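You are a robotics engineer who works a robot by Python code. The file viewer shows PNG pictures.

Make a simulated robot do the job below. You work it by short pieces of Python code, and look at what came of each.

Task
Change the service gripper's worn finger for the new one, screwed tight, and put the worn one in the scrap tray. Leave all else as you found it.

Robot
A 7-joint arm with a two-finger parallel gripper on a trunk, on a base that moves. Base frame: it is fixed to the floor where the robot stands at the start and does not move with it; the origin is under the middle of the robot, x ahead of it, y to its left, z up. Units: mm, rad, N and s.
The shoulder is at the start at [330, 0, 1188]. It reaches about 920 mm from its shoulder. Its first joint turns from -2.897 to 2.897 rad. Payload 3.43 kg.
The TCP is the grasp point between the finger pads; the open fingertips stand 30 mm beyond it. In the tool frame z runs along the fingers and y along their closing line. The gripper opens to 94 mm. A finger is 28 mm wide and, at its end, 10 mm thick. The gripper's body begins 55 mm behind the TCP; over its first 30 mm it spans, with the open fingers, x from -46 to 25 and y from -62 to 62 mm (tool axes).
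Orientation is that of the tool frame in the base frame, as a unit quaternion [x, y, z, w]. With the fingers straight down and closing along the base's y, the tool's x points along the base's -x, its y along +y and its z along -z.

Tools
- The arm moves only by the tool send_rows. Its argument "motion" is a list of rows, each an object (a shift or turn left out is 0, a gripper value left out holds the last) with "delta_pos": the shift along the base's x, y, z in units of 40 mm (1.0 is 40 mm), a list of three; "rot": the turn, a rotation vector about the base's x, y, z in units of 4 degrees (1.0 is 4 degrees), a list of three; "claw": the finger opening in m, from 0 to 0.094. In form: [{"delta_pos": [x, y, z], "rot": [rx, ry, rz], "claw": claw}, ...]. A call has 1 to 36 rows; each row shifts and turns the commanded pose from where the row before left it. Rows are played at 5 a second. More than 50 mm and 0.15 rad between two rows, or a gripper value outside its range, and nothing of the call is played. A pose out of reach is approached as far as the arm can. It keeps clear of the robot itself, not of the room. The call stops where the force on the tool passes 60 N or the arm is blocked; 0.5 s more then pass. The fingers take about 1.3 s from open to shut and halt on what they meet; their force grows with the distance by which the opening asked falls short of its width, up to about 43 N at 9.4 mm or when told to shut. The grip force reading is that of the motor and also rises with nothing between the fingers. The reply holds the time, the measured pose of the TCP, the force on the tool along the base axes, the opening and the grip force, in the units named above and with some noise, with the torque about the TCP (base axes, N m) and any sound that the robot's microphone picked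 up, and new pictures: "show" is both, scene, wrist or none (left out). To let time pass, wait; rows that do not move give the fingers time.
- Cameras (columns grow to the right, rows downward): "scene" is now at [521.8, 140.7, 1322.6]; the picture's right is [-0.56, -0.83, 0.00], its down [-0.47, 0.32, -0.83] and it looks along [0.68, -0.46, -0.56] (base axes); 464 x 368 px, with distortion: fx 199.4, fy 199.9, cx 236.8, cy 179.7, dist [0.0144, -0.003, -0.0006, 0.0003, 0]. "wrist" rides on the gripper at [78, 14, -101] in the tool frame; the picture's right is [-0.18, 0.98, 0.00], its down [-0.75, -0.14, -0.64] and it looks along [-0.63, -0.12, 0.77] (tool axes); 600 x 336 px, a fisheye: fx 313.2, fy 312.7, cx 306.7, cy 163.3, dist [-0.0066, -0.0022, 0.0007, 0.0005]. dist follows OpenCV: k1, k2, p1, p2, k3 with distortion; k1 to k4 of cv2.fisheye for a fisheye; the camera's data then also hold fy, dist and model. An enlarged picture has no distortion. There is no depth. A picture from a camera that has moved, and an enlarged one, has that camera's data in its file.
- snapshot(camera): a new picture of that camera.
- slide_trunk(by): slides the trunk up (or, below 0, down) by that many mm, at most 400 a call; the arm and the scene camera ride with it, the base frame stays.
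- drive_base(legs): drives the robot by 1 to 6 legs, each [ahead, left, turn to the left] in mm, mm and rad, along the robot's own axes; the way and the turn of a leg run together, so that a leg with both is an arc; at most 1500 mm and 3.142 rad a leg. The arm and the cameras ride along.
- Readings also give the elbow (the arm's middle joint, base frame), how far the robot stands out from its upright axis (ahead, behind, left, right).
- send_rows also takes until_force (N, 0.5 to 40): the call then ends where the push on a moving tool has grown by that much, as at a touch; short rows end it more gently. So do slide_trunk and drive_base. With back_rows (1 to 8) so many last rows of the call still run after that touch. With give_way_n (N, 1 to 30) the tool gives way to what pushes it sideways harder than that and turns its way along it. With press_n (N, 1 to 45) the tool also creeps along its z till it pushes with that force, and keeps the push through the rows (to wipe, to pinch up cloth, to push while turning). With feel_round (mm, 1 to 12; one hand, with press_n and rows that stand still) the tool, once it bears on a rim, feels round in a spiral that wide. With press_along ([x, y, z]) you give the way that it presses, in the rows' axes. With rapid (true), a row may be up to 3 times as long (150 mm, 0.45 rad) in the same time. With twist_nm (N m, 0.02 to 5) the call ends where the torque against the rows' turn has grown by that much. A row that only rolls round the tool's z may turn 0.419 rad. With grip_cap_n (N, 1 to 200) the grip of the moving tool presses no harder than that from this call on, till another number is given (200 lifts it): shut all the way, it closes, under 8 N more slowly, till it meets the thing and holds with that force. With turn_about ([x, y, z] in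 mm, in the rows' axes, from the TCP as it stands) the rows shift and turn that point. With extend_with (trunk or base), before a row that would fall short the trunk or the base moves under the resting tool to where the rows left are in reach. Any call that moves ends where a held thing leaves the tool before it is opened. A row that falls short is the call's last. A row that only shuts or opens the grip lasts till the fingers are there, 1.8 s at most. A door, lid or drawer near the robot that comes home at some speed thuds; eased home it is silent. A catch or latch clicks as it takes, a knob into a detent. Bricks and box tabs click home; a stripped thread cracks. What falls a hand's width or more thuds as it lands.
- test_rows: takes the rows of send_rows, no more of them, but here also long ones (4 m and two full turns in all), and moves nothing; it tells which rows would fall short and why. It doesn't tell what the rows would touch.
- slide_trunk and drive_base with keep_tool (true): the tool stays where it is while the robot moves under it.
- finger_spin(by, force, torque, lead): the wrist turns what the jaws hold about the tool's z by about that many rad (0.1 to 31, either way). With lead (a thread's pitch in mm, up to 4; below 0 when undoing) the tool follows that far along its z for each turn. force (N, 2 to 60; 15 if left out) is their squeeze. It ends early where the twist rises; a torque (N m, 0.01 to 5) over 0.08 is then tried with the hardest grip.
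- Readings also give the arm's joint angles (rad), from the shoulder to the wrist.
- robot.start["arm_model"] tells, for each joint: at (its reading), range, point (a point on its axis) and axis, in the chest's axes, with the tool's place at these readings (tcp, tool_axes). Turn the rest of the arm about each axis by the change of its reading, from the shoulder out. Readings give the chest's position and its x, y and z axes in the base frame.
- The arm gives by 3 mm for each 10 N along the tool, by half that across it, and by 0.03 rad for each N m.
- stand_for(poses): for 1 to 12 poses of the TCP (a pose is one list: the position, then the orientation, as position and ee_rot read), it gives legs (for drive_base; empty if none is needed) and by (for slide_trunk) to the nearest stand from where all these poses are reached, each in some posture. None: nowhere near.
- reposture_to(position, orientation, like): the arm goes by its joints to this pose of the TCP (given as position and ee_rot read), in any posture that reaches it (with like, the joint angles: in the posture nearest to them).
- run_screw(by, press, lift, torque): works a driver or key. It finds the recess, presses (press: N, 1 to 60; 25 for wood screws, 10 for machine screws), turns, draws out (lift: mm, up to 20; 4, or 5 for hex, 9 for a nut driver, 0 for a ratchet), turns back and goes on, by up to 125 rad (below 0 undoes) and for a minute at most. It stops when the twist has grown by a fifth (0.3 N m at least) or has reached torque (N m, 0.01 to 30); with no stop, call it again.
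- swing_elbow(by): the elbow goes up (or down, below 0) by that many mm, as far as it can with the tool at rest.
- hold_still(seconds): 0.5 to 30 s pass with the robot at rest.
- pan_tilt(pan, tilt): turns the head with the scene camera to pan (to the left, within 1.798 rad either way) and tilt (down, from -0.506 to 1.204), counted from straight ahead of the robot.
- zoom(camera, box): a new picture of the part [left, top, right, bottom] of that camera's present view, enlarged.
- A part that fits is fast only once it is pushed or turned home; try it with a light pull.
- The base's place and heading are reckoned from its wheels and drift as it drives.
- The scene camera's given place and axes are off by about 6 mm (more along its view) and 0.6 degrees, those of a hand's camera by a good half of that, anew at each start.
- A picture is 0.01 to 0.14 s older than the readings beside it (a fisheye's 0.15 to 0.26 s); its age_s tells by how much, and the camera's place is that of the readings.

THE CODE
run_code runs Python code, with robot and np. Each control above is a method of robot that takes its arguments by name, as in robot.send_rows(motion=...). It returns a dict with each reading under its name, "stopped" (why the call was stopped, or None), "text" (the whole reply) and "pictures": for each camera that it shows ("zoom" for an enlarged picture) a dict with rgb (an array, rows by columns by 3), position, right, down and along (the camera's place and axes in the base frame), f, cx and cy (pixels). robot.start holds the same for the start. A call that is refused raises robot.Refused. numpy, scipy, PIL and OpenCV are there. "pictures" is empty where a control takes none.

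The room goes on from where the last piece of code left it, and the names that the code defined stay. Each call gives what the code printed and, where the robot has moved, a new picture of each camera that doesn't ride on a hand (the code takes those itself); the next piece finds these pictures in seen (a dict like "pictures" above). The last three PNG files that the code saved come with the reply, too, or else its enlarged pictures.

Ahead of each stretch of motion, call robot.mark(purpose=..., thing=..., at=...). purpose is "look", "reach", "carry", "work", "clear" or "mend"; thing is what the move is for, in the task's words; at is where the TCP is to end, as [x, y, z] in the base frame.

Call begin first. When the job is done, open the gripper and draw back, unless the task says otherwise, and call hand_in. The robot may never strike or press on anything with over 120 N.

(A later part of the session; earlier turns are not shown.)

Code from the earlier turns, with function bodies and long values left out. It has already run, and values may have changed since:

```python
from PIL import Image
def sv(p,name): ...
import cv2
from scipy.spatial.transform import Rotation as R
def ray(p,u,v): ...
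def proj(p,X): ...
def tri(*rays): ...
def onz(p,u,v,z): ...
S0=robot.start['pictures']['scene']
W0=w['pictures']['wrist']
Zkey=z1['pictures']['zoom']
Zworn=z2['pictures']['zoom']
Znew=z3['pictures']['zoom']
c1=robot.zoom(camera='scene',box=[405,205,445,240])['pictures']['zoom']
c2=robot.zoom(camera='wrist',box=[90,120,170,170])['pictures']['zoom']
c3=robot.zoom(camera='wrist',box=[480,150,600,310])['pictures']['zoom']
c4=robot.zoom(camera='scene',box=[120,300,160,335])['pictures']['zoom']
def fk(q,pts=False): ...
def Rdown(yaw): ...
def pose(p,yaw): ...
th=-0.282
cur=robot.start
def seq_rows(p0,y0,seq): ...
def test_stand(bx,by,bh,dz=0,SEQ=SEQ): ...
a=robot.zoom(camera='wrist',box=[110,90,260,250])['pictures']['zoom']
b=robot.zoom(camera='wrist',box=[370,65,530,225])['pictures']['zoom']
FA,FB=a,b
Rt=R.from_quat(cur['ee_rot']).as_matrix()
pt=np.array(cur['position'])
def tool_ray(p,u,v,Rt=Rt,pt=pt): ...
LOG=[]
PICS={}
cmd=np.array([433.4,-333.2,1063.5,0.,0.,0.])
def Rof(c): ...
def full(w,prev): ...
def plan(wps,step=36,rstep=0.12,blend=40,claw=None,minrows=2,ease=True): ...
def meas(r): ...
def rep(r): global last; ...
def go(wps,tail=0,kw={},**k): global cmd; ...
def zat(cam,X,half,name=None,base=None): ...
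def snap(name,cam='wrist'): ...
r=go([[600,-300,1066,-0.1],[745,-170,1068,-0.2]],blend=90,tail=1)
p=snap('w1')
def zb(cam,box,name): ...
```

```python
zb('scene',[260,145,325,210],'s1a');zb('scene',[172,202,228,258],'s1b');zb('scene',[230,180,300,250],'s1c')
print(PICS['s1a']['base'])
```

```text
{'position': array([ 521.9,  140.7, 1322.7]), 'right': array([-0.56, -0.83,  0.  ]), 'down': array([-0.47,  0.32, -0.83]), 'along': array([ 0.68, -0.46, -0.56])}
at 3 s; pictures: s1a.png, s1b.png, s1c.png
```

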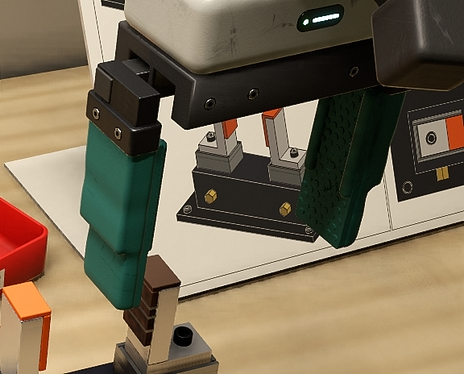

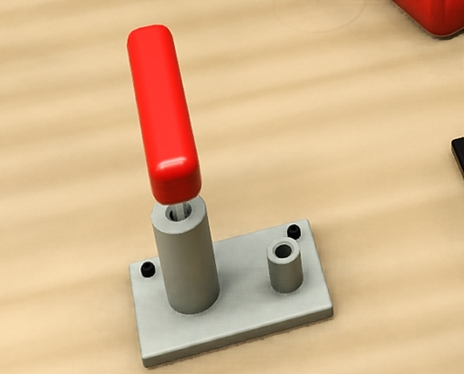

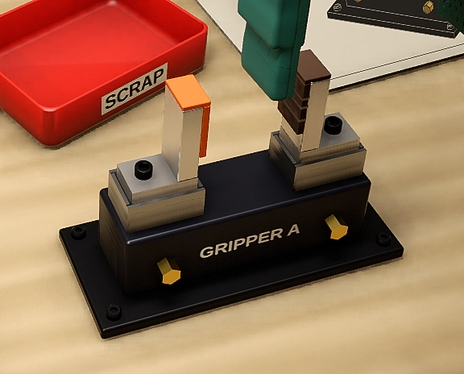

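```python
from scipy.optimize import least_squares
def reg(z,name,cam,base,log):
    z['cam']=cam;z['base']={k:base[k] for k in ('position','right','down','along')};z['log']=log;PICS[name]=z
for n,z in dict(Zworn=Zworn,Zkey=Zkey,Znew=Znew,c1=c1,c4=c4,S0=S0).items(): reg(z,n,'scene',S0,-1)
for n,z in dict(c2=c2,c3=c3,FA=FA,FB=FB,W0=W0).items(): reg(z,n,'wrist',W0,-1)
def Rc(b): return np.stack([b['right'],b['down'],b['along']],1)
def est_TC():
    ts=[];rs=[];seenl=set()
    for z in PICS.values():
        if z['cam']!='wrist' or z['log'] in seenl: continue
        seenl.add(z['log']);r=robot.start if z['log']<0 else LOG[z['log']][1]
        Rm=R.from_quat(r['ee_rot']).as_matrix()
        ts.append(Rm.T@(z['base']['position']-r['position']));rs.append(Rm.T@Rc(z['base']))
    return np.array(ts),R.from_matrix(np.array(rs))
ts,rs=est_TC();print(ts)
TCt=np.array([77.8,14.3,-100.8]);TCR=rs.mean().as_matrix()
def toolpose(z):
    Rm=Rc(z['base'])@TCR.T;return Rm,z['base']['position']-Rm@TCt
CAL={'scene':np.zeros(6),'wrist':np.zeros(6)}
def cor(z,cal=None):
    if isinstance(z,str): z=PICS[z]
    c=(cal or CAL)[z['cam']];B=Rc(z['base']);dR=R.from_rotvec(B@c[3:]).as_matrix()
    o=dict(z);o['position']=z['position']+B@c[:3]
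    for k in ('right','down','along'):o[k]=dR@z[k]
    return o
OBS={'screwR':[('w1a',201,234),('Zworn',250,165)],'screwL':[('w1b',259,209),('s1c',143,166)],
'park':[('w1c',189,314),('s1b',283,249.5)],'tube':[('w1c',444,379),('s1b',178,211),('c3',201,294)],
'sscrR':[('w1c',93,380),('s1b',294,229)],'pFL':[('w1e',528,181),('s1c',113,310)],'pFR':[('w1e',55,230),('s1c',384,236)],
'nutL':[('w1e',442,204),('s1c',172,275)],'nutR':[('w1e',140,236),('s1c',340,231)],
'tfr':[('c1',290,175),('c2',205,311)],'tfl':[('c4',196,194),('c3',455,124)],
'wTFo':[('w1a',273,348),('Zworn',246,86)],'wTBi':[('w1a',424,495),('Zworn',164,49)],
'wBFo':[('w1a',298,133),('Zworn',225,212)],'fFo':[('w1a',113,147),('Zworn',296,195)]}
SAMEZ=[('screwR','screwL'),('pFL','pFR'),('nutL','nutR'),('tfr','tfl'),('wBFo','fFo')]
VERT=[]
# tool-fixed points: (pic, u, v, wrist pic giving the tool pose)
TOBS={'tipRn':([('FA',413,110,'FA'),('s1a',333,247,'w1')],[14,-47.5,28],[1,1,2]),'tipRf':([('FA',477,250,'FA'),('s1a',299,219,'w1')],[-14,-47.5,28],[1,1,2]),
'tipLn':([('FB',106,129,'FA')],[14,47.5,28],[1,1,2]),'tipLf':([('FB',102,279,'FA')],[-14,47.5,28],[1,1,2])}
PT={}
def ba(verbose=True):
    names=list(OBS);tn=list(TOBS)
    pre={}
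    for n in names:
        for (pn,u,v) in OBS[n]: pre[(pn,u,v)]=(ray(PICS[pn],u,v),Rc(PICS[pn]['base']),PICS[pn]['cam'])
    for n in tn:
        for (pn,u,v,_) in TOBS[n][0]: pre[(pn,u,v)]=(ray(PICS[pn],u,v),Rc(PICS[pn]['base']),PICS[pn]['cam'])
    x0=np.r_[CAL['scene'],CAL['wrist'],np.concatenate([tri(*[ray(cor(pn),u,v) for pn,u,v in OBS[n]])[0] for n in names]),np.concatenate([TOBS[n][1] for n in tn])]
    def res(x,det=False):
        cal={'scene':x[:6],'wrist':x[6:12]};X=dict(zip(names+tn,x[12:].reshape(-1,3)));out=[x[:3]/[5,5,8],x[3:6]/0.01,x[6:9]/[3,3,4],x[9:12]/0.006];D={}
        dRs={k:R.from_rotvec(c[3:]).as_matrix() for k,c in cal.items()}
        def e(key,P):
            (o,d),B,cam=pre[key];c=cal[cam];o=o+B@c[:3];d=B@dRs[cam]@B.T@d
            r_=np.cross(P-o,d);return r_,0.15+0.0006*np.linalg.norm(P-o)
        for n in names:
            for key in OBS[n]:
                r_,s=e(tuple(key),X[n]);out.append(r_/s/(3 if n[:2]=='tf' else 1));D.setdefault(n,[]).append(round(float(np.linalg.norm(r_)),2))
        for n in tn:
            out.append((X[n]-TOBS[n][1])/TOBS[n][2])
            for (pn,u,v,wp) in TOBS[n][0]:
                Rm,t=toolpose(PICS[wp]);r_,s=e((pn,u,v),Rm@X[n]+t);out.append(r_/s);D.setdefault(n,[]).append(round(float(np.linalg.norm(r_)),2))
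        T=[X[k] for k in ('tipRn','tipRf','tipLn','tipLf')]
        out.append(np.array([T[0][0]+T[1][0],T[2][0]+T[3][0],T[0][0]-T[2][0],T[0][1]+T[2][1],T[0][1]-T[1][1],T[2][1]-T[3][1],T[0][2]-T[1][2],T[0][2]-T[2][2],T[2][2]-T[3][2]])/0.4)
        out.append(np.array([(X[a][2]-X[b][2])/0.2 for a,b in SAMEZ]))
        for a,b in VERT: out.append((X[a]-X[b])[:2]/0.2)
        return (cal,X,D) if det else np.concatenate(out)
    s=least_squares(res,x0,x_scale=np.r_[[1,1,1,.002,.002,.002]*2,np.ones(len(x0)-12)],loss='soft_l1')
    cal,X,D=res(s.x,True);CAL.update(cal);PT.update(X)
    sd=np.sqrt(np.diag(np.linalg.inv(s.jac.T@s.jac)))
    for i,k in enumerate(cal): print(k,cal[k][:3],cal[k][3:]*1000,'sd',sd[6*i:6*i+3],sd[6*i+3:6*i+6]*1000)
    if verbose:
        for i,n in enumerate(names+tn): print(n,X[n],'sd',sd[12+3*i:15+3*i],D[n])
ba()
```

```text
[[  77.07   14.26 -101.65]
 [  77.63   14.84  -99.92]]
scene [  4.96   4.12 -19.29] [-5.8  -4.85  0.89] sd [2.93 3.42 3.76] [6.49 5.44 3.03]
wrist [ 0.57 -1.94  0.6 ] [-1.32 -2.61 -1.28] sd [0.64 0.95 1.53] [4.36 3.44 2.87]
screwR [ 805.96 -229.2   925.49] sd [1.15 1.02 2.37] [0.08, 0.25]
screwL [ 837.84 -117.82  925.49] sd [1.19 0.85 2.36] [0.03, 0.1]
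park [857.38   9.68 869.53] sd [1.34 1.79 2.98] [0.05, 0.09]
tube [873.91  45.69 901.24] sd [1.4  1.98 2.74] [0.06, 0.22, 0.4]
sscrR [877.3   -4.42 853.14] sd [1.52 1.77 3.26] [0.08, 0.14]
pFL [816.05 -83.67 852.55] sd [1.14 1.23 2.98] [0.1, 0.24]
pFR [ 769.48 -247.17  852.57] sd [1.08 1.41 2.98] [0.15, 0.52]
nutL [ 804.67 -115.17  870.95] sd [1.06 1.03 2.74] [0.14, 0.32]
nutR [ 776.48 -214.58  870.95] sd [1.02 1.11 2.74] [0.1, 0.24]
tfr [ 536.64 -646.18  836.65] sd [2.7  5.11 3.88] [2.13, 0.75]
tfl [782.73 222.81 836.65] sd [2.57 3.6  3.88] [0.52, 0.79]
wTFo [ 797.63 -210.9   972.27] sd [1.29 0.92 2.23] [0.1, 0.31]
wTBi [ 825.48 -202.76  972.65] sd [1.47 0.85 2.27] [0.04, 0.12]
wBFo [ 798.56 -211.1   920.4 ] sd [1.2  1.   2.55] [0.12, 0.31]
fFo [ 791.06 -236.06  920.39] sd [1.18 1.16 2.55] [0.07, 0.2]
tipRn [ 13.7  -47.47  27.96] sd [0.35 0.49 1.03] [0.19, 1.96]
tipRf [-13.31 -47.67  28.25] sd [0.41 0.52 1.06] [0.05, 1.96]
tipLn [14.02 47.48 27.65] sd [0.35 0.49 1.04] [0.04]
tipLf [-14.44  47.4   27.39] sd [0.45 0.52 1.08] [0.21]
at 3 s; pictures: none, as the robot has not moved
```

```python
def redmask(z,seed):
    im=np.asarray(z['rgb']).astype(int);m=((im[...,0]>70)&(im[...,0]>2.2*im[...,1])).astype(np.uint8)
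    m=cv2.morphologyEx(m,cv2.MORPH_OPEN,np.ones((3,3),np.uint8))
    n,lab=cv2.connectedComponents(m);m=(lab==lab[seed[1],seed[0]]).astype(np.uint8)
    c=max(cv2.findContours(m,cv2.RETR_EXTERNAL,cv2.CHAIN_APPROX_NONE)[0],key=len)[:,0].astype(float)
    return c
def support_planes(z,c,n=36):
    zc=cor(z);out=[]
    for a in np.linspace(0,2*np.pi,n,endpoint=False):
        nn=np.array([np.cos(a),np.sin(a)]);p=c[np.argmax(c@nn)]+0.5*nn;t=np.array([-nn[1],nn[0]])
        o,d1=ray(zc,*p);_,d2=ray(zc,*(p+20*t));_,d3=ray(zc,*(p+20*nn));N=np.cross(d1,d2);N/=np.linalg.norm(N)
        if N@d3<0:N=-N
        out.append((N,N@o))
    return out
def fit_handle(views,x0):
    pl=sum([support_planes(PICS[n],redmask(PICS[n],s)) for n,s in views],[])
    N=np.array([p[0] for p in pl]);Dd=np.array([p[1] for p in pl])
    def res(x):
        Rm=(R.from_rotvec([x[8],x[9],0])*R.from_euler('z',x[3])).as_matrix()
        return np.r_[N@x[:3]+np.abs(N@Rm)@(x[4:7]/2-x[7])+x[7]-Dd,x[8:10]*10]
    s=least_squares(res,x0,loss='soft_l1',f_scale=0.3);print(np.round(s.x,3).tolist(),np.abs(s.fun).mean());return s.x
hx=fit_handle([('w1d',(300,330)),('s1b',(160,100)),('c3',(260,370))],[874,46,975,th,80,20,20,4,0,0])
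Rm,t=toolpose(PICS['w1'])
print(t,proj(cor('s1a'),[Rm@np.array(p)+t for p in [(14,-47,28),(-14,-47,28),(14,-57,28),(14,47,28),(14,57,28),(-14,57,28)]]))
```

```text
[872.343, 44.585, 960.227, -0.273, 80.168, 17.346, 21.461, 5.374, 0.025, -0.015] 0.656726207193153
[ 744.24 -168.75 1068.12] [[336.64 250.79]
 [293.54 214.97]
 [355.89 245.18]
 [142.4  307.41]
 [120.2  313.88]
 [ 83.94 272.63]]
at 3 s; pictures: none, as the robot has not moved
```

```python
r=go([[860,20,1062,-0.277],[874,44.5,1018,-0.277]],blend=60,claw=50,tail=1)
p=snap('w2');zat('wrist',[868,30,875],50,'w2a',p);zat('wrist',[873,45,960],95,'w2b',p)
print(toolpose(p)[1])
```

```text
t 5.6 stop None | cmd [ 874.    44.5 1018. ] [-0.277, 0.0, 0.0] meas [ 872.5   46.8 1017.6] [-0.279, -0.0037, 0.0025] F [0.2, -0.5, 0.1] T [-0.02, -0.03, -0.03] w 50.8 gf 0.0 q [0.689, 1.726, -1.614, 1.813, 1.714, -1.494, 1.393] chest [329.3, 0.1, 1186.7]
[ 872.35   46.44 1018.12]
at 6 s; pictures: scene, w2.png, w2a.png, w2b.png
```

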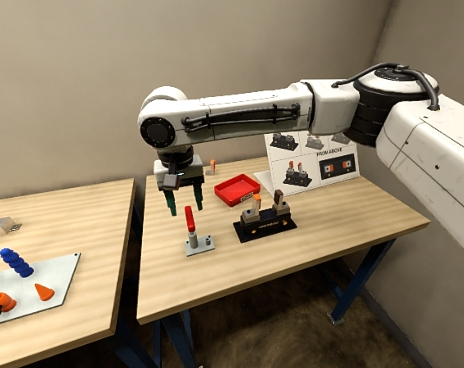

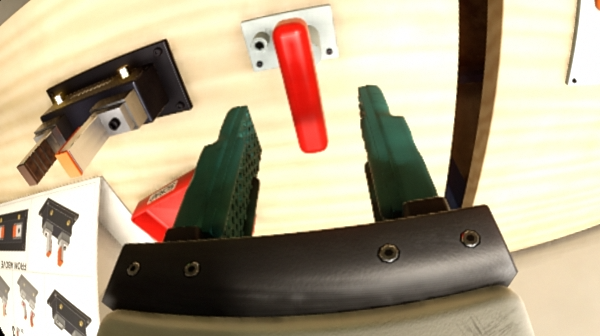

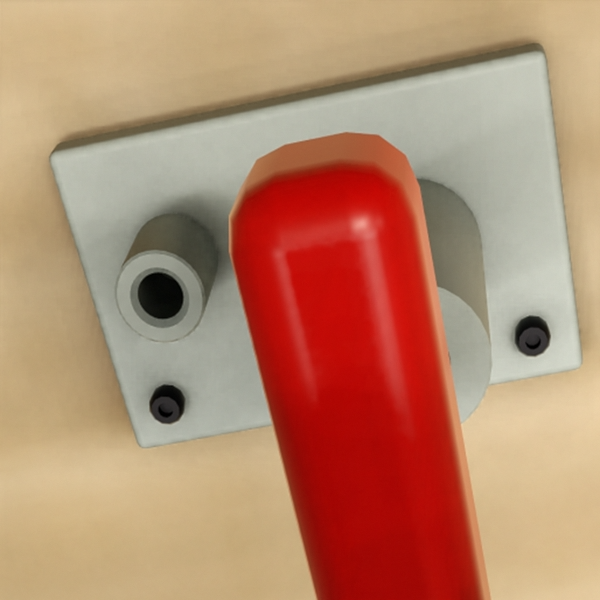

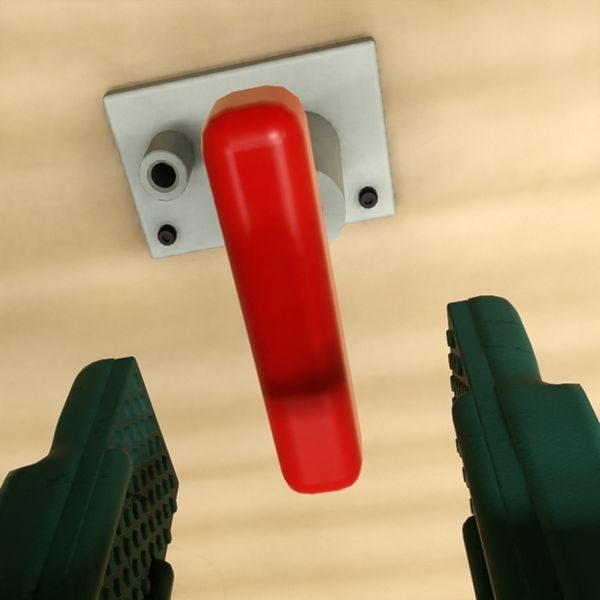

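```python
zb('wrist',[85,35,195,145],'w2c');zb('wrist',[10,85,120,195],'w2d');zb('scene',[155,178,215,238],'s2a')
```

```text
at 6 s; pictures: w2c.png, w2d.png, s2a.png
```

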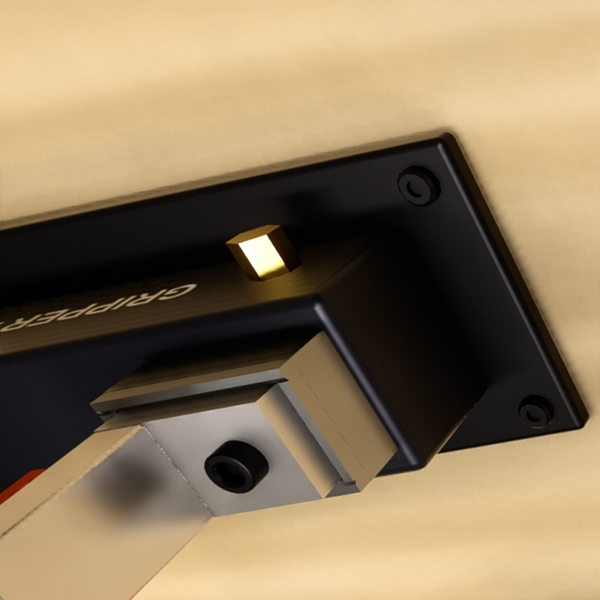

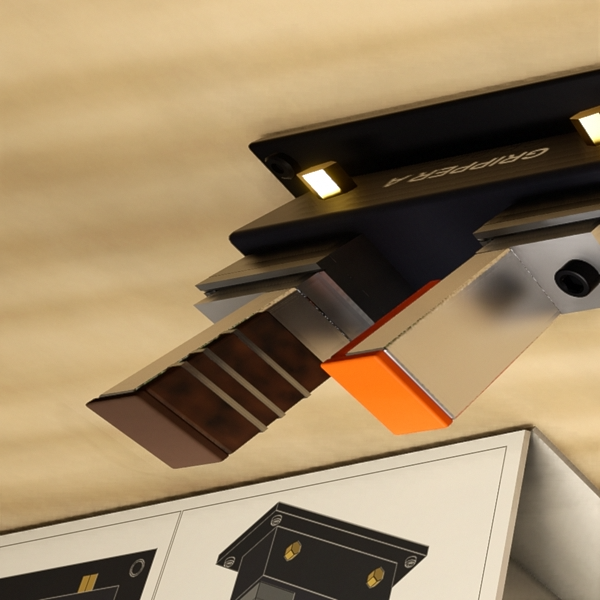

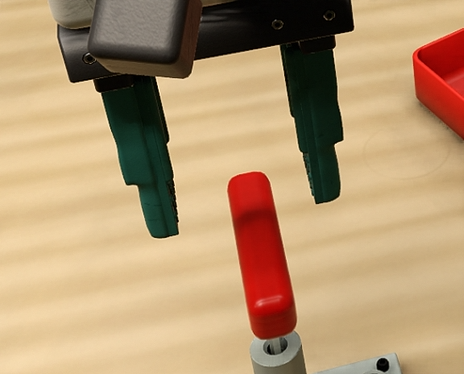

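```python
OBS['park'].append(('w2a',159.5,296));OBS['sscrR'].append(('w2a',166,408))
OBS['sscrL']=[('w2a',533,341),('s1b',147.5,266.5)]
OBS['screwL'].append(('w2c',228.5,474));OBS['pFL'].append(('w2c',415,189));OBS['nutL'].append(('w2c',252,234))
OBS['pBL']=[('w2c',532,414),('s1c',78,231)]
OBS['wTFo'].append(('w2d',86,404));OBS['wTBi'].append(('w2d',222,461))
SAMEZ+=[('sscrL','sscrR'),('pFL','pBL')]
TOBS['tipRn']=([('FA',413,110,'FA')],[14,-48,29],[1,1,1.5]);TOBS['tipRf']=([('FA',477,250,'FA')],[-14,-48,29],[1,1,1.5])
TOBS['t2Rn']=([('w2b',134,357,'w2'),('s2a',316,204,'w2')],[14,-26,29],[0.5,1,1.5]);TOBS['t2Ln']=([('w2b',447,304,'w2'),('s2a',178,235,'w2')],[14,26,29],[0.5,1,1.5])
ts,rs=est_TC();print(ts);TCR=rs.mean().as_matrix()
ba()
def redmask(z,seed):
    im=np.asarray(z['rgb']).astype(int);m=((im[...,0]>60)&(im[...,0]>1.55*im[...,1])).astype(np.uint8)
    m=cv2.morphologyEx(m,cv2.MORPH_OPEN,np.ones((3,3),np.uint8))
    n,lab=cv2.connectedComponents(m);m=(lab==lab[seed[1],seed[0]]).astype(np.uint8)
    return max(cv2.findContours(m,cv2.RETR_EXTERNAL,cv2.CHAIN_APPROX_NONE)[0],key=len)[:,0].astype(float)
hx=fit_handle([('w1d',(300,330)),('s1b',(160,100)),('w2b',(280,300))],[874,46,962,th,80,18,20,4,0,0])
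```

```text
[[  77.07   14.26 -101.65]
 [  77.63   14.84  -99.92]
 [  77.76   13.43 -101.45]]
scene [  6.44   4.34 -18.49] [-7.29 -7.16 -3.12] sd [2.18 2.41 1.69] [4.61 3.52 1.91]
wrist [ 0.31 -2.22  0.21] [-0.86 -1.51 -6.26] sd [0.43 0.65 1.18] [2.92 2.13 1.27]
screwR [ 805.57 -229.13  925.48] sd [0.77 0.57 1.23] [0.06, 0.16]
screwL [ 836.57 -117.58  925.48] sd [0.69 0.52 1.21] [0.22, 0.16, 0.16]
park [855.43   9.78 869.4 ] sd [0.7  0.58 1.25] [0.22, 0.15, 0.17]
tube [871.82  45.78 901.02] sd [0.89 0.67 1.41] [0.16, 0.34, 1.93]
sscrR [875.66  -4.2  852.7 ] sd [0.72 0.63 1.26] [0.16, 0.31, 0.1]
pFL [814.38 -83.7  852.99] sd [0.75 0.65 1.25] [0.3, 0.41, 0.18]
pFR [ 768.96 -247.26  853.  ] sd [0.84 0.76 1.27] [0.07, 0.21]
nutL [ 804.16 -115.17  869.74] sd [0.74 0.61 1.28] [0.16, 0.63, 0.25]
nutR [ 776.43 -215.17  869.76] sd [0.82 0.66 1.29] [0.13, 0.38]
tfr [ 538.09 -647.49  836.31] sd [1.95 3.79 2.73] [1.55, 0.58]
tfl [779.5  222.15 836.3 ] sd [2.09 1.83 2.73] [0.24, 0.37]
wTFo [ 797.8  -211.12  971.79] sd [0.75 0.5  1.38] [0.31, 0.09, 0.4]
wTBi [ 824.97 -202.51  972.39] sd [0.73 0.48 1.35] [0.25, 0.15, 0.2]
wBFo [ 798.37 -211.29  919.83] sd [0.99 0.66 1.71] [0.13, 0.34]
fFo [ 791.   -236.35  919.83] sd [0.97 0.75 1.72] [0.08, 0.22]
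sscrL [892.91  57.46 852.69] sd [0.73 0.57 1.28] [0.04, 0.12]
pBL [ 873.52 -100.11  853.  ] sd [0.8  0.84 1.27] [0.25, 0.58]
tipRn [ 13.86 -47.84  28.73] sd [0.28 0.41 0.75] [0.06]
tipRf [-13.66 -47.92  28.88] sd [0.34 0.45 0.78] [0.11]
tipLn [14.27 47.78 28.61] sd [0.29 0.41 0.77] [0.08]
tipLf [-14.43  47.78  28.41] sd [0.35 0.44 0.81] [0.11]
t2Rn [ 13.91 -26.09  28.51] sd [0.42 0.38 0.91] [0.03, 0.0]
t2Ln [13.97 26.06 28.92] sd [0.42 0.37 0.93] [0.08, 0.3]
[868.939, 45.091, 961.101, -0.273, 79.62, 17.774, 22.485, 6.176, -0.003, -0.023] 0.2004594697616507
at 6 s; pictures: none, as the robot has not moved
```

```python
th=-0.272;U=np.array([np.cos(th),np.sin(th),0]);V=np.array([-np.sin(th),np.cos(th),0]);Z=np.array([0,0,1.])
def onplane(p,u,v,P0,N):
    o,d=ray(p,u,v);return o+d*((P0-o)@N)/(d@N)
def crop(name,box,s,out,marks=[]):
    im=Image.fromarray(np.asarray(PICS[name]['rgb']).astype(np.uint8)).crop(box);im=im.resize((im.width*s,im.height*s),Image.BICUBIC)
    a=np.array(im)
    for u,v in marks: cv2.drawMarker(a,(int(round((u-box[0]+.5)*s)),int(round((v-box[1]+.5)*s))),(0,255,255),cv2.MARKER_CROSS,9,1)
    Image.fromarray(a).save(out)
T0=PT['tube']
ax=[T0+Z*k for k in range(-50,75,10)]
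crop('w1d',(60,170,340,400),3,'a.png',proj(cor('w1d'),ax))
crop('s1b',(130,170,230,250),6,'b.png',proj(cor('s1b'),ax))
crop('w1c',(360,300,600,520),3,'c.png',proj(cor('w1c'),ax))
```

```text
at 6 s; pictures: a.png, b.png, c.png
```

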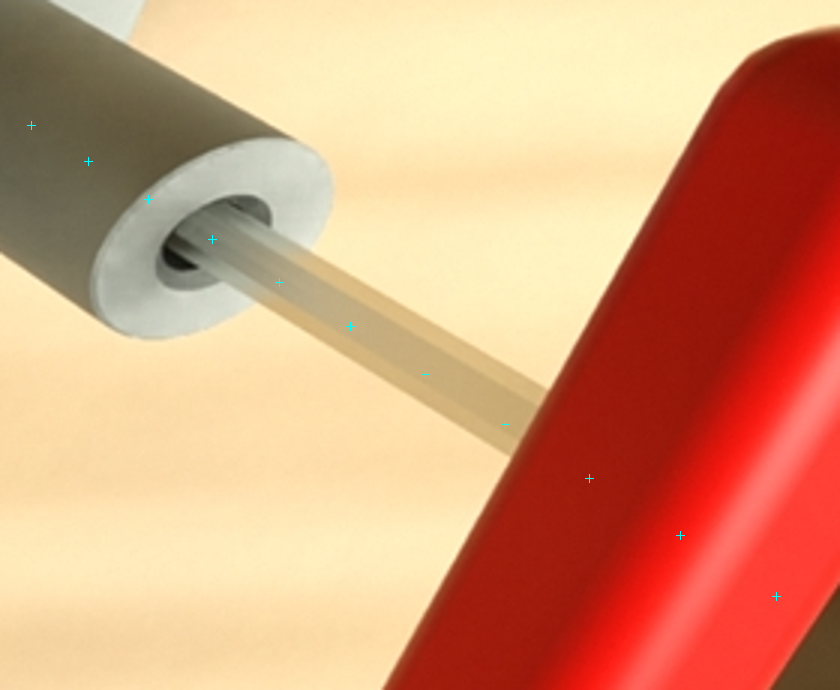

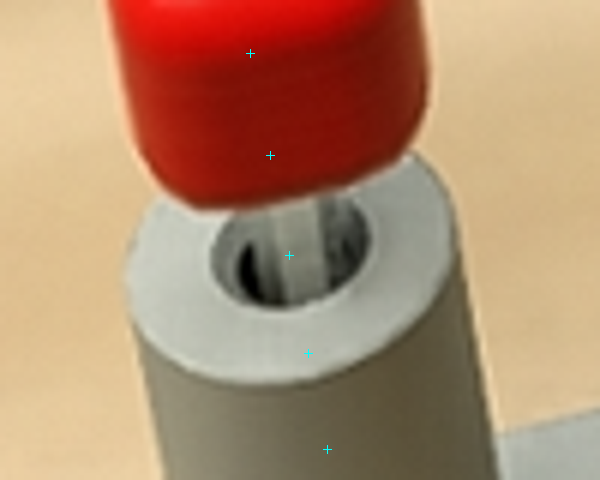

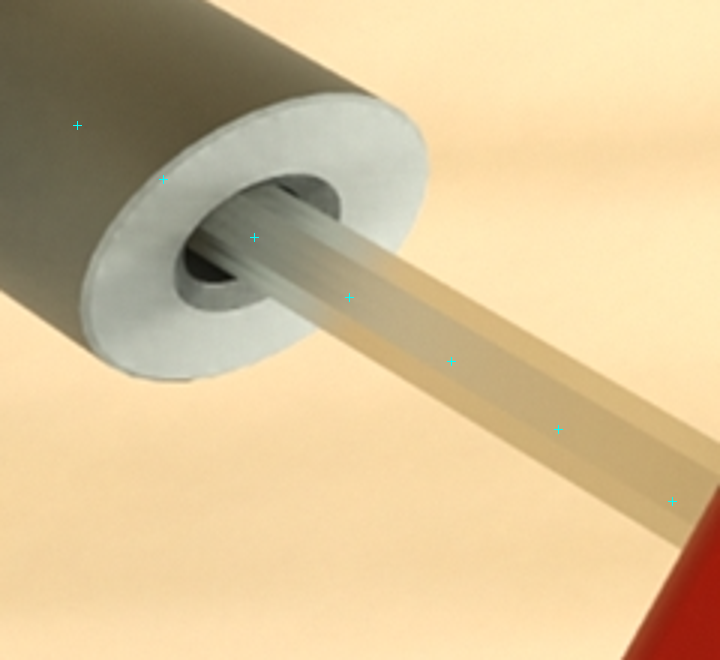

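```python
def sync():
    global cmd
    p=robot.snapshot(camera='wrist')['pictures']['wrist'];Rm,t=toolpose({'base':p})
    cmd=meas({'ee_rot':R.from_matrix(Rm).as_quat(),'position':t});return cmd
def show(): 
    p=robot.snapshot(camera='wrist')['pictures']['wrist'];Rm,t=toolpose({'base':p})
    m=meas({'ee_rot':R.from_matrix(Rm).as_quat(),'position':t});print('pose',m[:3],np.round(m[3:],4).tolist());return m
print(np.round(sync(),4).tolist())
tl=-0.022*V
robot.mark(purpose='reach',thing='hex key',at=[869.5,46.3,957])
r=go([[869,46.3,990,-0.273,tl[0],tl[1]],[869.5,46.3,957]],step=16,blend=15,claw=34,tail=1)
show()
p=snap('w3');zat('wrist',[869,45,945],130,'w3a',p)
hx2=hx
```

```text
[872.3315, 46.2829, 1018.159, -0.2772, -0.0017, 0.0028]
t 7.8 stop None | cmd [869.5  46.3 957. ] [-0.273, -0.0059, -0.0212] meas [871.4  44.2 957.3] [-0.277, -0.0045, -0.0176] F [-0.1, -0.2, -0.3] T [0.01, 0.0, 0.03] w 34.5 gf 0.0 q [0.695, 1.649, -1.712, 1.843, 1.59, -1.41, 1.421] chest [329.4, 0.1, 1186.8]
pose [871.42  44.55 958.04] [-0.2779, -0.0055, -0.0173]
at 8 s; pictures: scene, w3.png, w3a.png
```

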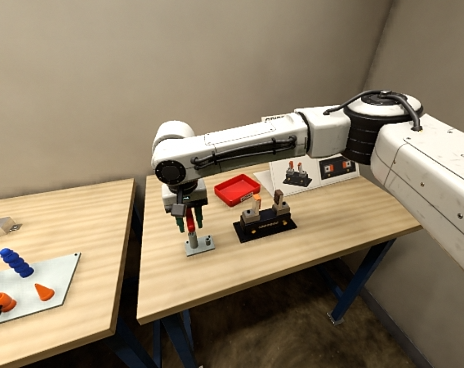

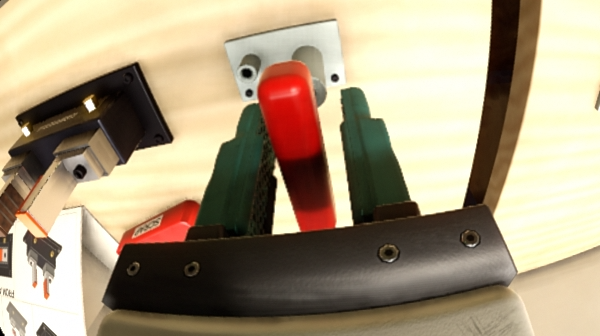

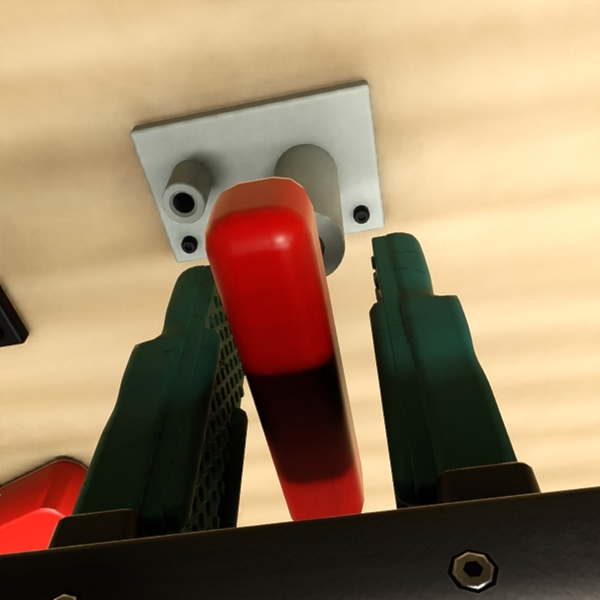

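```python
cmd=np.array([871.17,44.52,956.84,-0.2728,-0.0042,-0.024])
OBS['park'].append(('w3a',183,203));OBS['sscrR'].append(('w3a',189,247.5));OBS['sscrL'].append(('w3a',361.5,217))
ts,rs=est_TC();print(ts,ts.mean(0));TCR=rs.mean().as_matrix()
ba()
hx=fit_handle([('w1d',(300,330)),('s1b',(160,100)),('w2b',(280,300))],hx)
def handle_res(n,seed,x):
    pl=support_planes(PICS[n],redmask(PICS[n],seed));N=np.array([p[0] for p in pl]);Dd=np.array([p[1] for p in pl])
    Rm=(R.from_rotvec([x[8],x[9],0])*R.from_euler('z',x[3])).as_matrix()
    return N@x[:3]+np.abs(N@Rm)@(x[4:7]/2-x[7])+x[7]-Dd
print(handle_res('w3a',(270,300),hx))
Rm,t=toolpose(PICS['w3a']);print('handle in tool',Rm.T@(hx[:3]-t),'tube',Rm.T@(PT['tube']-t))
```

```text
[[  77.07   14.26 -101.65]
 [  77.63   14.84  -99.92]
 [  77.76   13.43 -101.45]
 [  77.85   14.82 -101.52]] [  77.58   14.34 -101.13]
scene [  4.59   8.03 -17.99] [ 0.26 -3.84 -3.51] sd [2.15 2.33 1.71] [4.38 3.5  1.93]
wrist [ 0.67 -3.14 -0.03] [-7.28 -3.17 -7.58] sd [0.44 0.66 1.18] [2.82 2.18 1.32]
screwR [ 806.19 -229.6   926.1 ] sd [0.79 0.57 1.22] [0.04, 0.11]
screwL [ 836.95 -117.97  926.1 ] sd [0.71 0.52 1.21] [0.27, 0.2, 0.22]
park [856.02   8.8  870.07] sd [0.67 0.57 1.26] [0.1, 0.06, 0.76, 0.33]
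tube [871.99  44.94 901.8 ] sd [0.9  0.64 1.41] [0.3, 0.22, 1.81]
sscrR [876.36  -5.23 853.64] sd [0.73 0.62 1.29] [0.09, 0.33, 0.75, 0.65]
pFL [815.12 -84.35 853.52] sd [0.78 0.67 1.28] [0.43, 0.34, 0.31]
pFR [ 769.92 -248.04  853.53] sd [0.87 0.77 1.3 ] [0.12, 0.35]
nutL [ 804.81 -115.78  870.31] sd [0.76 0.61 1.3 ] [0.13, 0.69, 0.37]
nutR [ 777.27 -215.81  870.33] sd [0.85 0.67 1.31] [0.15, 0.45]
tfr [ 539.   -648.13  837.85] sd [2.1  3.97 2.8 ] [2.01, 0.84]
tfl [779.55 220.26 837.85] sd [2.14 1.79 2.8 ] [0.26, 0.58]
wTFo [ 797.91 -211.16  972.68] sd [0.77 0.5  1.37] [0.28, 0.23, 0.43]
wTBi [ 825.06 -202.58  973.38] sd [0.75 0.48 1.33] [0.26, 0.25, 0.18]
wBFo [ 798.88 -211.66  920.6 ] sd [1.01 0.66 1.7 ] [0.13, 0.36]
fFo [ 791.54 -236.74  920.59] sd [0.99 0.75 1.7 ] [0.07, 0.18]
sscrL [893.51  56.32 853.64] sd [0.73 0.58 1.31] [0.7, 0.28, 0.49]
pBL [ 874.32 -100.95  853.53] sd [0.84 0.82 1.29] [0.18, 0.41]
tipRn [ 13.87 -47.85  28.62] sd [0.28 0.41 0.76] [0.08]
tipRf [-13.74 -47.96  28.72] sd [0.33 0.45 0.78] [0.08]
tipLn [14.34 47.79 28.56] sd [0.29 0.41 0.77] [0.11]
tipLf [-14.45  47.82  28.38] sd [0.34 0.44 0.81] [0.1]
t2Rn [ 13.89 -26.1   28.43] sd [0.43 0.38 0.92] [0.03, 0.14]
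t2Ln [14.01 26.03 28.86] sd [0.42 0.36 0.93] [0.01, 0.05]
[869.29, 44.767, 961.062, -0.274, 79.871, 17.987, 22.563, 6.46, -0.007, -0.029] 0.2625340452786997
[ 7.16 13.1  18.84 24.2  29.02 32.95 35.68 37.28 37.53 36.48 33.56 29.8
 25.2  19.8  13.92  7.78  1.12 -0.25 -0.08 -0.21 -0.07  0.04  0.02  0.11
  0.36  0.38  0.45  0.58  0.51  0.44  0.49  0.45  0.38  0.48  0.59  0.87]
handle in tool [ 2.05 -0.42 -3.07] tube [ 0.58  0.5  56.23]
at 8 s; pictures: none, as the robot has not moved
```

```python
def grip(w,n=1,**kw):
    r=robot.send_rows(motion=[dict(claw=w/1000)]*n,**kw);rep(r);return r
e=cmd[:3]-2.0*U
r=go([list(e)],claw=26)
r=grip(0,2)
KEYPOSE=show();KEYCMD=cmd.copy()
p=snap('w4');zat('wrist',[869,45,945],130,'w4a',p);zb('scene',[160,195,220,255],'s4a')
```

```text
t 9.2 stop None | cmd [869.2  45.1 956.8] [-0.2728, -0.0042, -0.024] meas [868.3  44.  958.2] [-0.277, 0.0029, -0.0226] F [0.7, -0.2, -0.9] T [0.0, 0.01, 0.03] w 26.4 gf 0.1 q [0.703, 1.648, -1.709, 1.859, 1.585, -1.405, 1.428] chest [329.3, 0.1, 1186.8]
t 10.4 stop None | cmd [869.2  45.1 956.8] [-0.2728, -0.0042, -0.024] meas [868.6  44.  957.8] [-0.277, 0.0009, -0.0224] F [-0.5, -0.6, -0.3] T [0.0, -0.02, -0.04] w 21.3 gf 43.0 q [0.703, 1.648, -1.71, 1.859, 1.585, -1.405, 1.428] chest [329.4, 0.1, 1186.8]
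pose [869.62  44.97 957.37] [-0.2771, 0.0001, -0.022]
at 10 s; pictures: scene, w4.png, w4a.png, s4a.png
```

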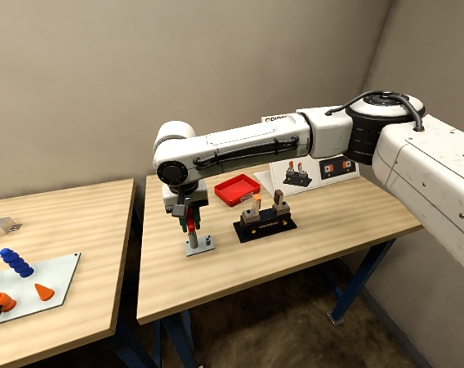

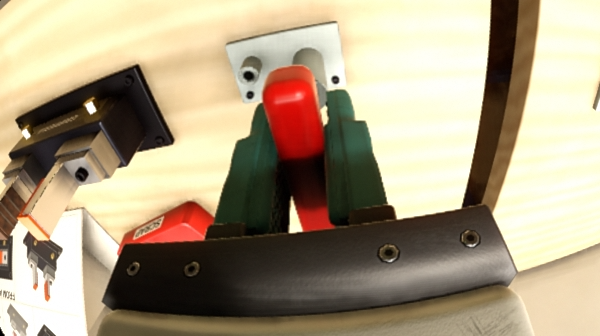

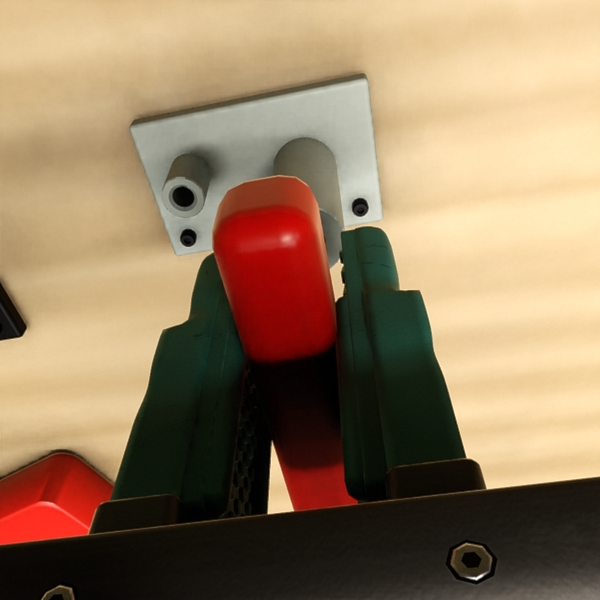

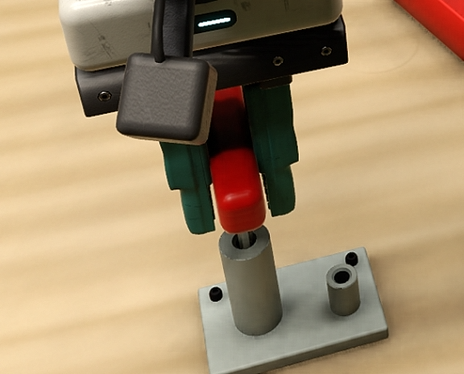

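```python
robot.mark(purpose='carry',thing='hex key',at=[806,-229.5,1046])
r=go([[867.6,45.1,1030],[864,30,1115,-0.2,0,0],[806,-229.5,1118,0.8],[806,-229.5,1075,0.8]],step=30,blend=35,tail=2)
show()
p=snap('w5');Rm,t=toolpose(p);zat('wrist',t+Rm@[0,0,125],30,'w5a',p);zat('scene',t+Rm@[0,0,105],28,'s5a')
```

```text
t 14.4 stop None | cmd [ 806.  -229.5 1075. ] [0.8, 0.0, 0.0] meas [ 804.9 -231.2 1074.9] [0.8037, 0.0018, 0.0008] F [-1.1, 0.5, -0.7] T [-0.02, -0.02, 0.03] w 21.3 gf 43.2 q [1.248, 1.658, -1.391, 1.855, 1.707, -1.717, -0.176] chest [330.9, 1.2, 1188.5]
pose [ 805.24 -230.04 1074.19] [0.803, -0.0018, -0.0012]
at 14 s; pictures: scene, w5.png, w5a.png, s5a.png
```

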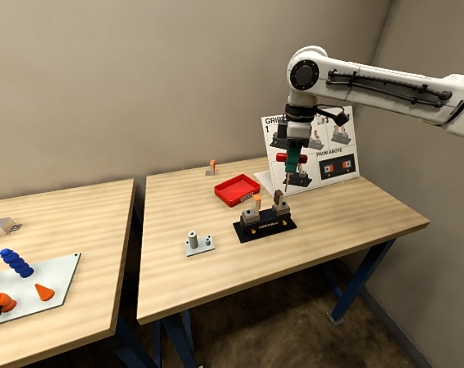

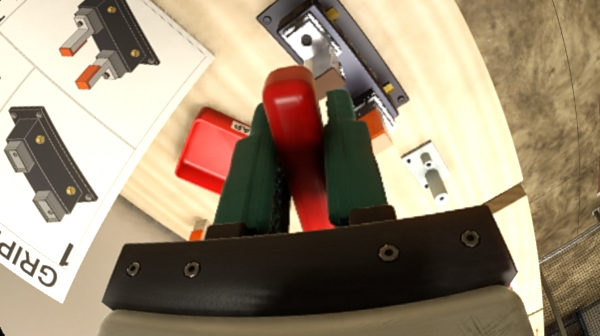

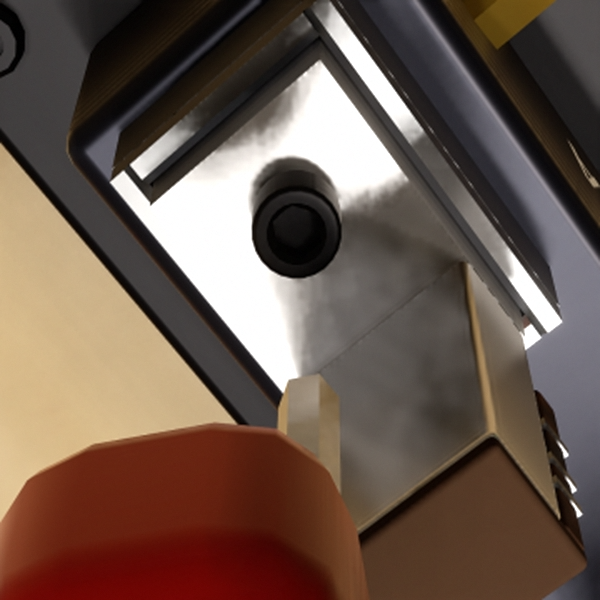

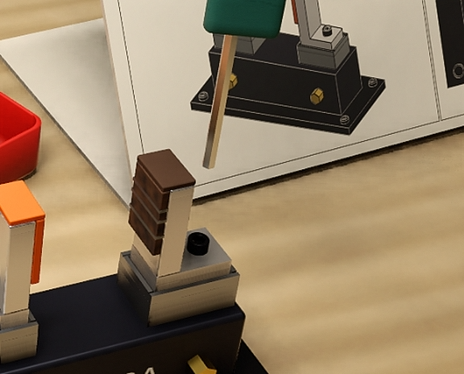

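```python
PN={}
def cor(z,cal=None):
    if isinstance(z,str): z=PICS[z]
    c=CAL[z['cam']]+PN.get((z['cam'],z['log']),0);B=Rc(z['base']);dR=R.from_rotvec(B@c[3:]).as_matrix()
    o=dict(z);o['position']=z['position']+B@c[:3]
    for k in ('right','down','along'):o[k]=dR@z[k]
    return o
def toolc(z):
    # tool pose with the per-picture correction
    if isinstance(z,str): z=PICS[z]
    Rm,t=toolpose(z);c=PN.get((z['cam'],z['log']),np.zeros(6));B=Rc(z['base']);dR=R.from_rotvec(B@c[3:]).as_matrix();o=z['base']['position']
    return dR@Rm,o+B@c[:3]+dR@(t-o)
def ba(verbose=True,only=None):
    names=list(OBS);tn=list(TOBS);alln=names+tn
    ob=[(i,pn,u,v,None) for i,n in enumerate(names) for pn,u,v in OBS[n]]+[(len(names)+i,pn,u,v,wp) for i,n in enumerate(tn) for pn,u,v,wp in TOBS[n][0]]
    key=lambda pn:(PICS[pn]['cam'],PICS[pn]['log'])
    ks=sorted(set(key(o[1]) for o in ob)|set(key(o[4]) for o in ob if o[4]))
    I=np.array([o[0] for o in ob]);K=np.array([ks.index(key(o[1])) for o in ob]);C=np.array([int(PICS[o[1]]['cam']=='wrist') for o in ob])
    rr=[ray(PICS[o[1]],o[2],o[3]) for o in ob];O=np.array([r_[0] for r_ in rr]);B=np.array([Rc(PICS[o[1]]['base']) for o in ob]);Dc=np.einsum('nji,nj->ni',B,np.array([r_[1] for r_ in rr]))
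    tl=[(j,ks.index(key(o[4])),)+toolpose(PICS[o[4]])+(Rc(PICS[o[4]]['base']),PICS[o[4]]['base']['position']) for j,o in enumerate(ob) if o[4]]
    X0=np.array([tri(*[ray(cor(pn),u,v) for pn,u,v in OBS[n]])[0] for n in names]+[TOBS[n][1] for n in tn])
    sg=np.array([(0.08+2.0*np.linalg.norm((X0[o[0]] if not o[4] else toolpose(PICS[o[4]])[1])-O[j])/min(PICS[o[1]]['f'],2000 if C[j] else 1400))*(3 if alln[o[0]][:2]=='tf' else 1) for j,o in enumerate(ob)])*0.6
    ps=np.array([[.35]*3+[.002]*3 if k[0]=='wrist' else [.2]*3+[.0003]*3 for k in ks])
    x0=np.r_[CAL['scene'],CAL['wrist'],np.concatenate([PN.get(k,np.zeros(6)) for k in ks]),X0.ravel()];nk=len(ks)
    def res(x,det=False):
        cal=x[:12].reshape(2,6);pn=x[12:12+6*nk].reshape(-1,6);Xa=x[12+6*nk:].reshape(-1,3);X=dict(zip(alln,Xa))
        c=cal[C]+pn[K];o=O+np.einsum('nij,nj->ni',B,c[:,:3]);d=np.einsum('nij,nj->ni',B,R.from_rotvec(c[:,3:]).apply(Dc))
        P=Xa[I].copy()
        for j,k,Rm,t,Bw,ow in tl:
            q=Rm@P[j]+t-ow;P[j]=ow+Bw@pn[k,:3]+q+np.cross(Bw@pn[k,3:],q)
        e=np.cross(P-o,d)
        out=[x[:3]/[5,5,12],x[3:6]/0.01,x[6:9]/[3,3,4],x[9:12]/0.006,(pn/ps).ravel(),(e/sg[:,None]).ravel()]
        for n in tn: out.append((X[n]-TOBS[n][1])/TOBS[n][2])
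        T=[X[k] for k in ('tipRn','tipRf','tipLn','tipLf')]
        out.append(np.array([T[0][0]+T[1][0],T[2][0]+T[3][0],T[0][0]-T[2][0],T[0][1]+T[2][1],T[0][1]-T[1][1],T[2][1]-T[3][1],T[0][2]-T[1][2],T[0][2]-T[2][2],T[2][2]-T[3][2],X['t2Rn'][1]+X['t2Ln'][1],X['t2Rn'][2]-T[0][2],X['t2Ln'][2]-T[2][2]])/0.3)
        out.append(np.array([(X[a][2]-X[b][2])/0.15 for a,b in SAMEZ]))
        for a,b in VERT: out.append((X[a]-X[b])[:2]/0.2)
        return (cal,pn,X,np.linalg.norm(e,axis=1)) if det else np.concatenate(out)
    s=least_squares(res,x0,x_scale=np.r_[[1,1,1,.002,.002,.002]*(2+nk),np.ones(X0.size)],loss='soft_l1',f_scale=2,max_nfev=30)
    cal,pn,X,e=res(s.x,True);CAL['scene'],CAL['wrist']=cal;PT.update(X);PN.update(dict(zip(ks,pn)))
    sd=np.sqrt(np.diag(np.linalg.inv(s.jac.T@s.jac)))
    for i in (0,1): print(cal[i][:3],cal[i][3:]*1000,'sd',sd[6*i:6*i+3],sd[6*i+3:6*i+6]*1000)
    for k in ks:
        if k[0]=='wrist' and (only is None or k==ks[-1]): print(k,PN[k][:3],PN[k][3:]*1000)
    for i,n in enumerate(alln):
        if only is None or n in only: print(n,X[n],'sd',sd[12+6*nk+3*i:15+6*nk+3*i],e[I==i])
OBS['screwR']+=[('w5a',296,237),('s5a',198.5,239)]
OBS['park'].append(('w4a',182,197));OBS['sscrR'].append(('w4a',188,241));OBS['sscrL'].append(('w4a',360.5,210))
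OBS['fFo'].append(('w5a',320,59));OBS['wBFo'].append(('w5a',468,263))
TOBS['keytip']=([('w5a',310,403,'w5'),('s5a',208.7,164,'w5')],[0,0,105],[5,5,20])
ba()
Rm,t=toolc('w5');print('tip',Rm@PT['keytip']+t,'tip-screw',Rm@PT['keytip']+t-PT['screwR'])
crop('w5a',(220,160,400,460),3,'a.png',[(296,237),(310,403)]);crop('s5a',(160,130,250,270),6,'b.png',[(198.5,239),(208.7,164)])
```

```text
[  4.19   5.14 -17.54] [-5.6  -2.5  -1.47] sd [2.38 2.65 1.95] [4.91 3.96 2.38]
[ 0.55 -2.73  1.21] [-3.75 -3.02 -4.23] sd [0.46 0.71 1.15] [3.57 2.63 2.08]
('wrist', -1) [-0.02 -0.03  0.03] [ 0.46 -0.65  0.89]
('wrist', 0) [-0.19  0.02 -0.15] [ 0.47 -1.36 -0.81]
('wrist', 1) [-0.12  0.15  0.17] [-2.02 -0.42 -0.4 ]
('wrist', 2) [ 0.18 -0.14 -0.01] [1.04 1.25 0.45]
('wrist', 4) [-0.09 -0.03 -0.02] [ 0.32 -0.72 -0.09]
('wrist', 5) [0.11 0.23 0.12] [-2.22  0.78  0.49]
screwR [ 806.14 -230.26  924.56] sd [0.7  0.6  1.14] [0.07 0.11 0.06 0.22]
screwL [ 837.47 -118.64  924.57] sd [0.64 0.52 1.14] [0.1  0.26 0.19]
park [856.8    8.78 868.12] sd [0.64 0.55 1.29] [0.17 0.23 0.09 0.14 0.11]
tube [873.18  44.62 900.15] sd [0.98 0.67 1.48] [0.15 0.27 0.78]
sscrR [877.24  -5.34 851.47] sd [0.68 0.61 1.34] [0.1  0.36 0.09 0.27 0.31]
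pFL [815.5  -84.76 851.82] sd [0.77 0.69 1.31] [0.23 0.47 0.08]
pFR [ 769.52 -248.47  851.82] sd [1.   1.03 1.32] [0.1  0.26]
nutL [ 805.17 -116.2   868.6 ] sd [0.77 0.68 1.29] [0.24 0.59 0.16]
nutR [ 777.07 -216.29  868.6 ] sd [0.93 0.86 1.3 ] [0.15 0.41]
tfr [ 536.98 -646.46  837.33] sd [2.78 5.27 4.39] [2.22 0.59]
tfl [780.87 220.97 837.33] sd [3.09 2.05 4.39] [0.15 1.49]
wTFo [ 797.94 -211.88  971.09] sd [0.8  0.57 1.38] [0.11 0.27 0.66]
wTBi [ 825.45 -203.43  971.91] sd [0.8  0.56 1.34] [0.07 0.27 0.26]
wBFo [ 798.92 -212.17  918.95] sd [0.71 0.59 1.2 ] [0.12 0.48 0.09]
fFo [ 791.47 -237.6   918.91] sd [0.73 0.62 1.2 ] [0.14 0.28 0.14]
sscrL [894.65  56.36 851.47] sd [0.73 0.55 1.35] [0.07 0.15 0.13 0.02]
pBL [ 874.87 -101.65  851.82] sd [0.84 0.9  1.32] [0.24 0.77]
tipRn [ 13.8  -47.51  28.68] sd [0.22 0.37 0.68] [0.06]
tipRf [-13.58 -47.64  28.83] sd [0.27 0.4  0.7 ] [0.14]
tipLn [14.1  47.46 28.52] sd [0.24 0.37 0.68] [0.03]
tipLf [-14.36  47.42  28.31] sd [0.29 0.39 0.72] [0.21]
t2Rn [ 13.77 -25.94  28.66] sd [0.29 0.26 0.71] [0.05 0.21]
t2Ln [13.95 25.9  28.56] sd [0.3  0.26 0.71] [0.09 0.29]
keytip [ -0.85   0.59 106.09] sd [0.62 0.28 1.32] [0.01 0.27]
tip [ 805.94 -228.55  968.33] tip-screw [-0.21  1.71 43.77]
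at 14 s; pictures: a.png, b.png
```

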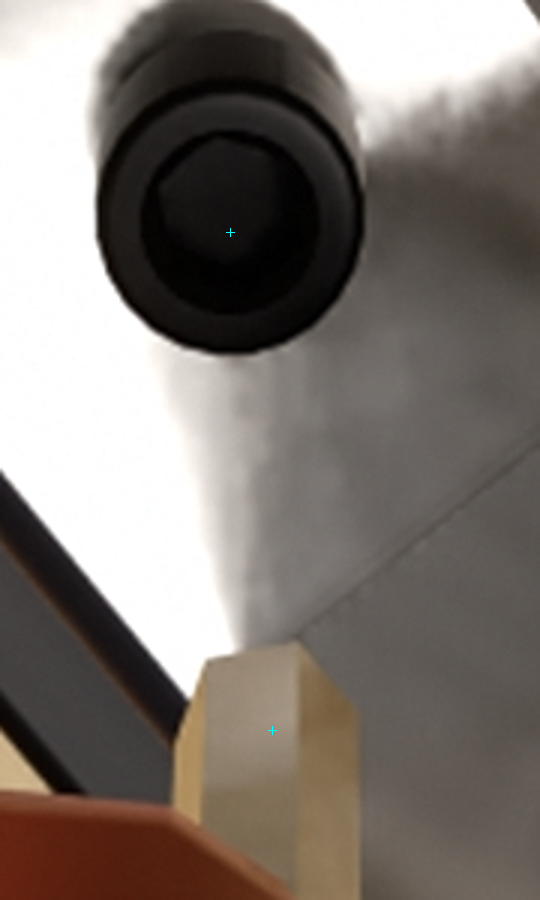

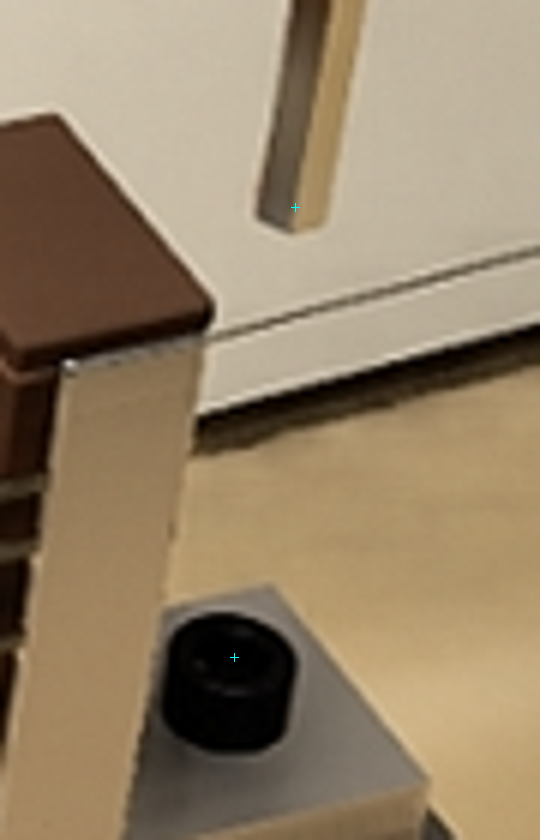

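```python
OBS['screwR'][-2:]=[('w5a',296.2,233.5),('s5a',198,238.2)]
TOBS['keytip']=([('w5a',308.5,402,'w5'),('s5a',208.2,164.8,'w5')],[0,0,105],[5,5,20])
ba(only=['screwR','keytip'])
Rm,t=toolc('w5');d=PT['screwR']+[0,0,6]-(Rm@PT['keytip']+t);print(d)
r=go([list(cmd[:3]+d)],step=14,tail=2)
show()
p=snap('w6');Rm,t=toolpose(p);zat('wrist',t+Rm@[0,0,110],28,'w6a',p);zat('scene',t+Rm@[0,0,105],28,'s6a')
print('tip-screw',Rm@PT['keytip']+t-PT['screwR'])
print(proj(cor('w6a'),[PT['screwR'],Rm@PT['keytip']+t]),proj(cor('s6a'),[PT['screwR'],Rm@PT['keytip']+t]))
```

```text
[  3.98   4.98 -17.49] [-5.96 -2.07 -1.45] sd [2.38 2.65 1.95] [4.92 3.96 2.39]
[ 0.56 -2.74  1.24] [-3.78 -3.08 -4.23] sd [0.46 0.71 1.15] [3.58 2.63 2.08]
('wrist', 5) [0.11 0.24 0.12] [-2.43  0.8   0.39]
screwR [ 806.05 -230.34  924.52] sd [0.7  0.6  1.14] [0.08 0.17 0.1  0.19]
keytip [ -0.98   0.42 106.72] sd [0.62 0.28 1.32] [0.01 0.12]
[ -0.15  -1.8  -37.2 ]
t 15.9 stop None | cmd [ 805.9 -231.3 1037.8] [0.8, 0.0, 0.0] meas [ 804.8 -232.9 1038.1] [0.8011, 0.0045, -0.0003] F [0.9, -0.5, -0.2] T [0.01, 0.02, -0.03] w 21.3 gf 42.7 q [1.257, 1.614, -1.45, 1.874, 1.649, -1.67, -0.176] chest [330.8, 1.2, 1188.0]
pose [ 805.7  -230.79 1038.98] [0.8003, 0.0014, -0.0016]
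tip-screw [0.2  0.71 7.75]
[[304.27 305.39]
 [309.06 342.91]] [[212.06 177.59]
 [212.91 164.96]]
at 16 s; pictures: scene, w6.png, w6a.png, s6a.png
```

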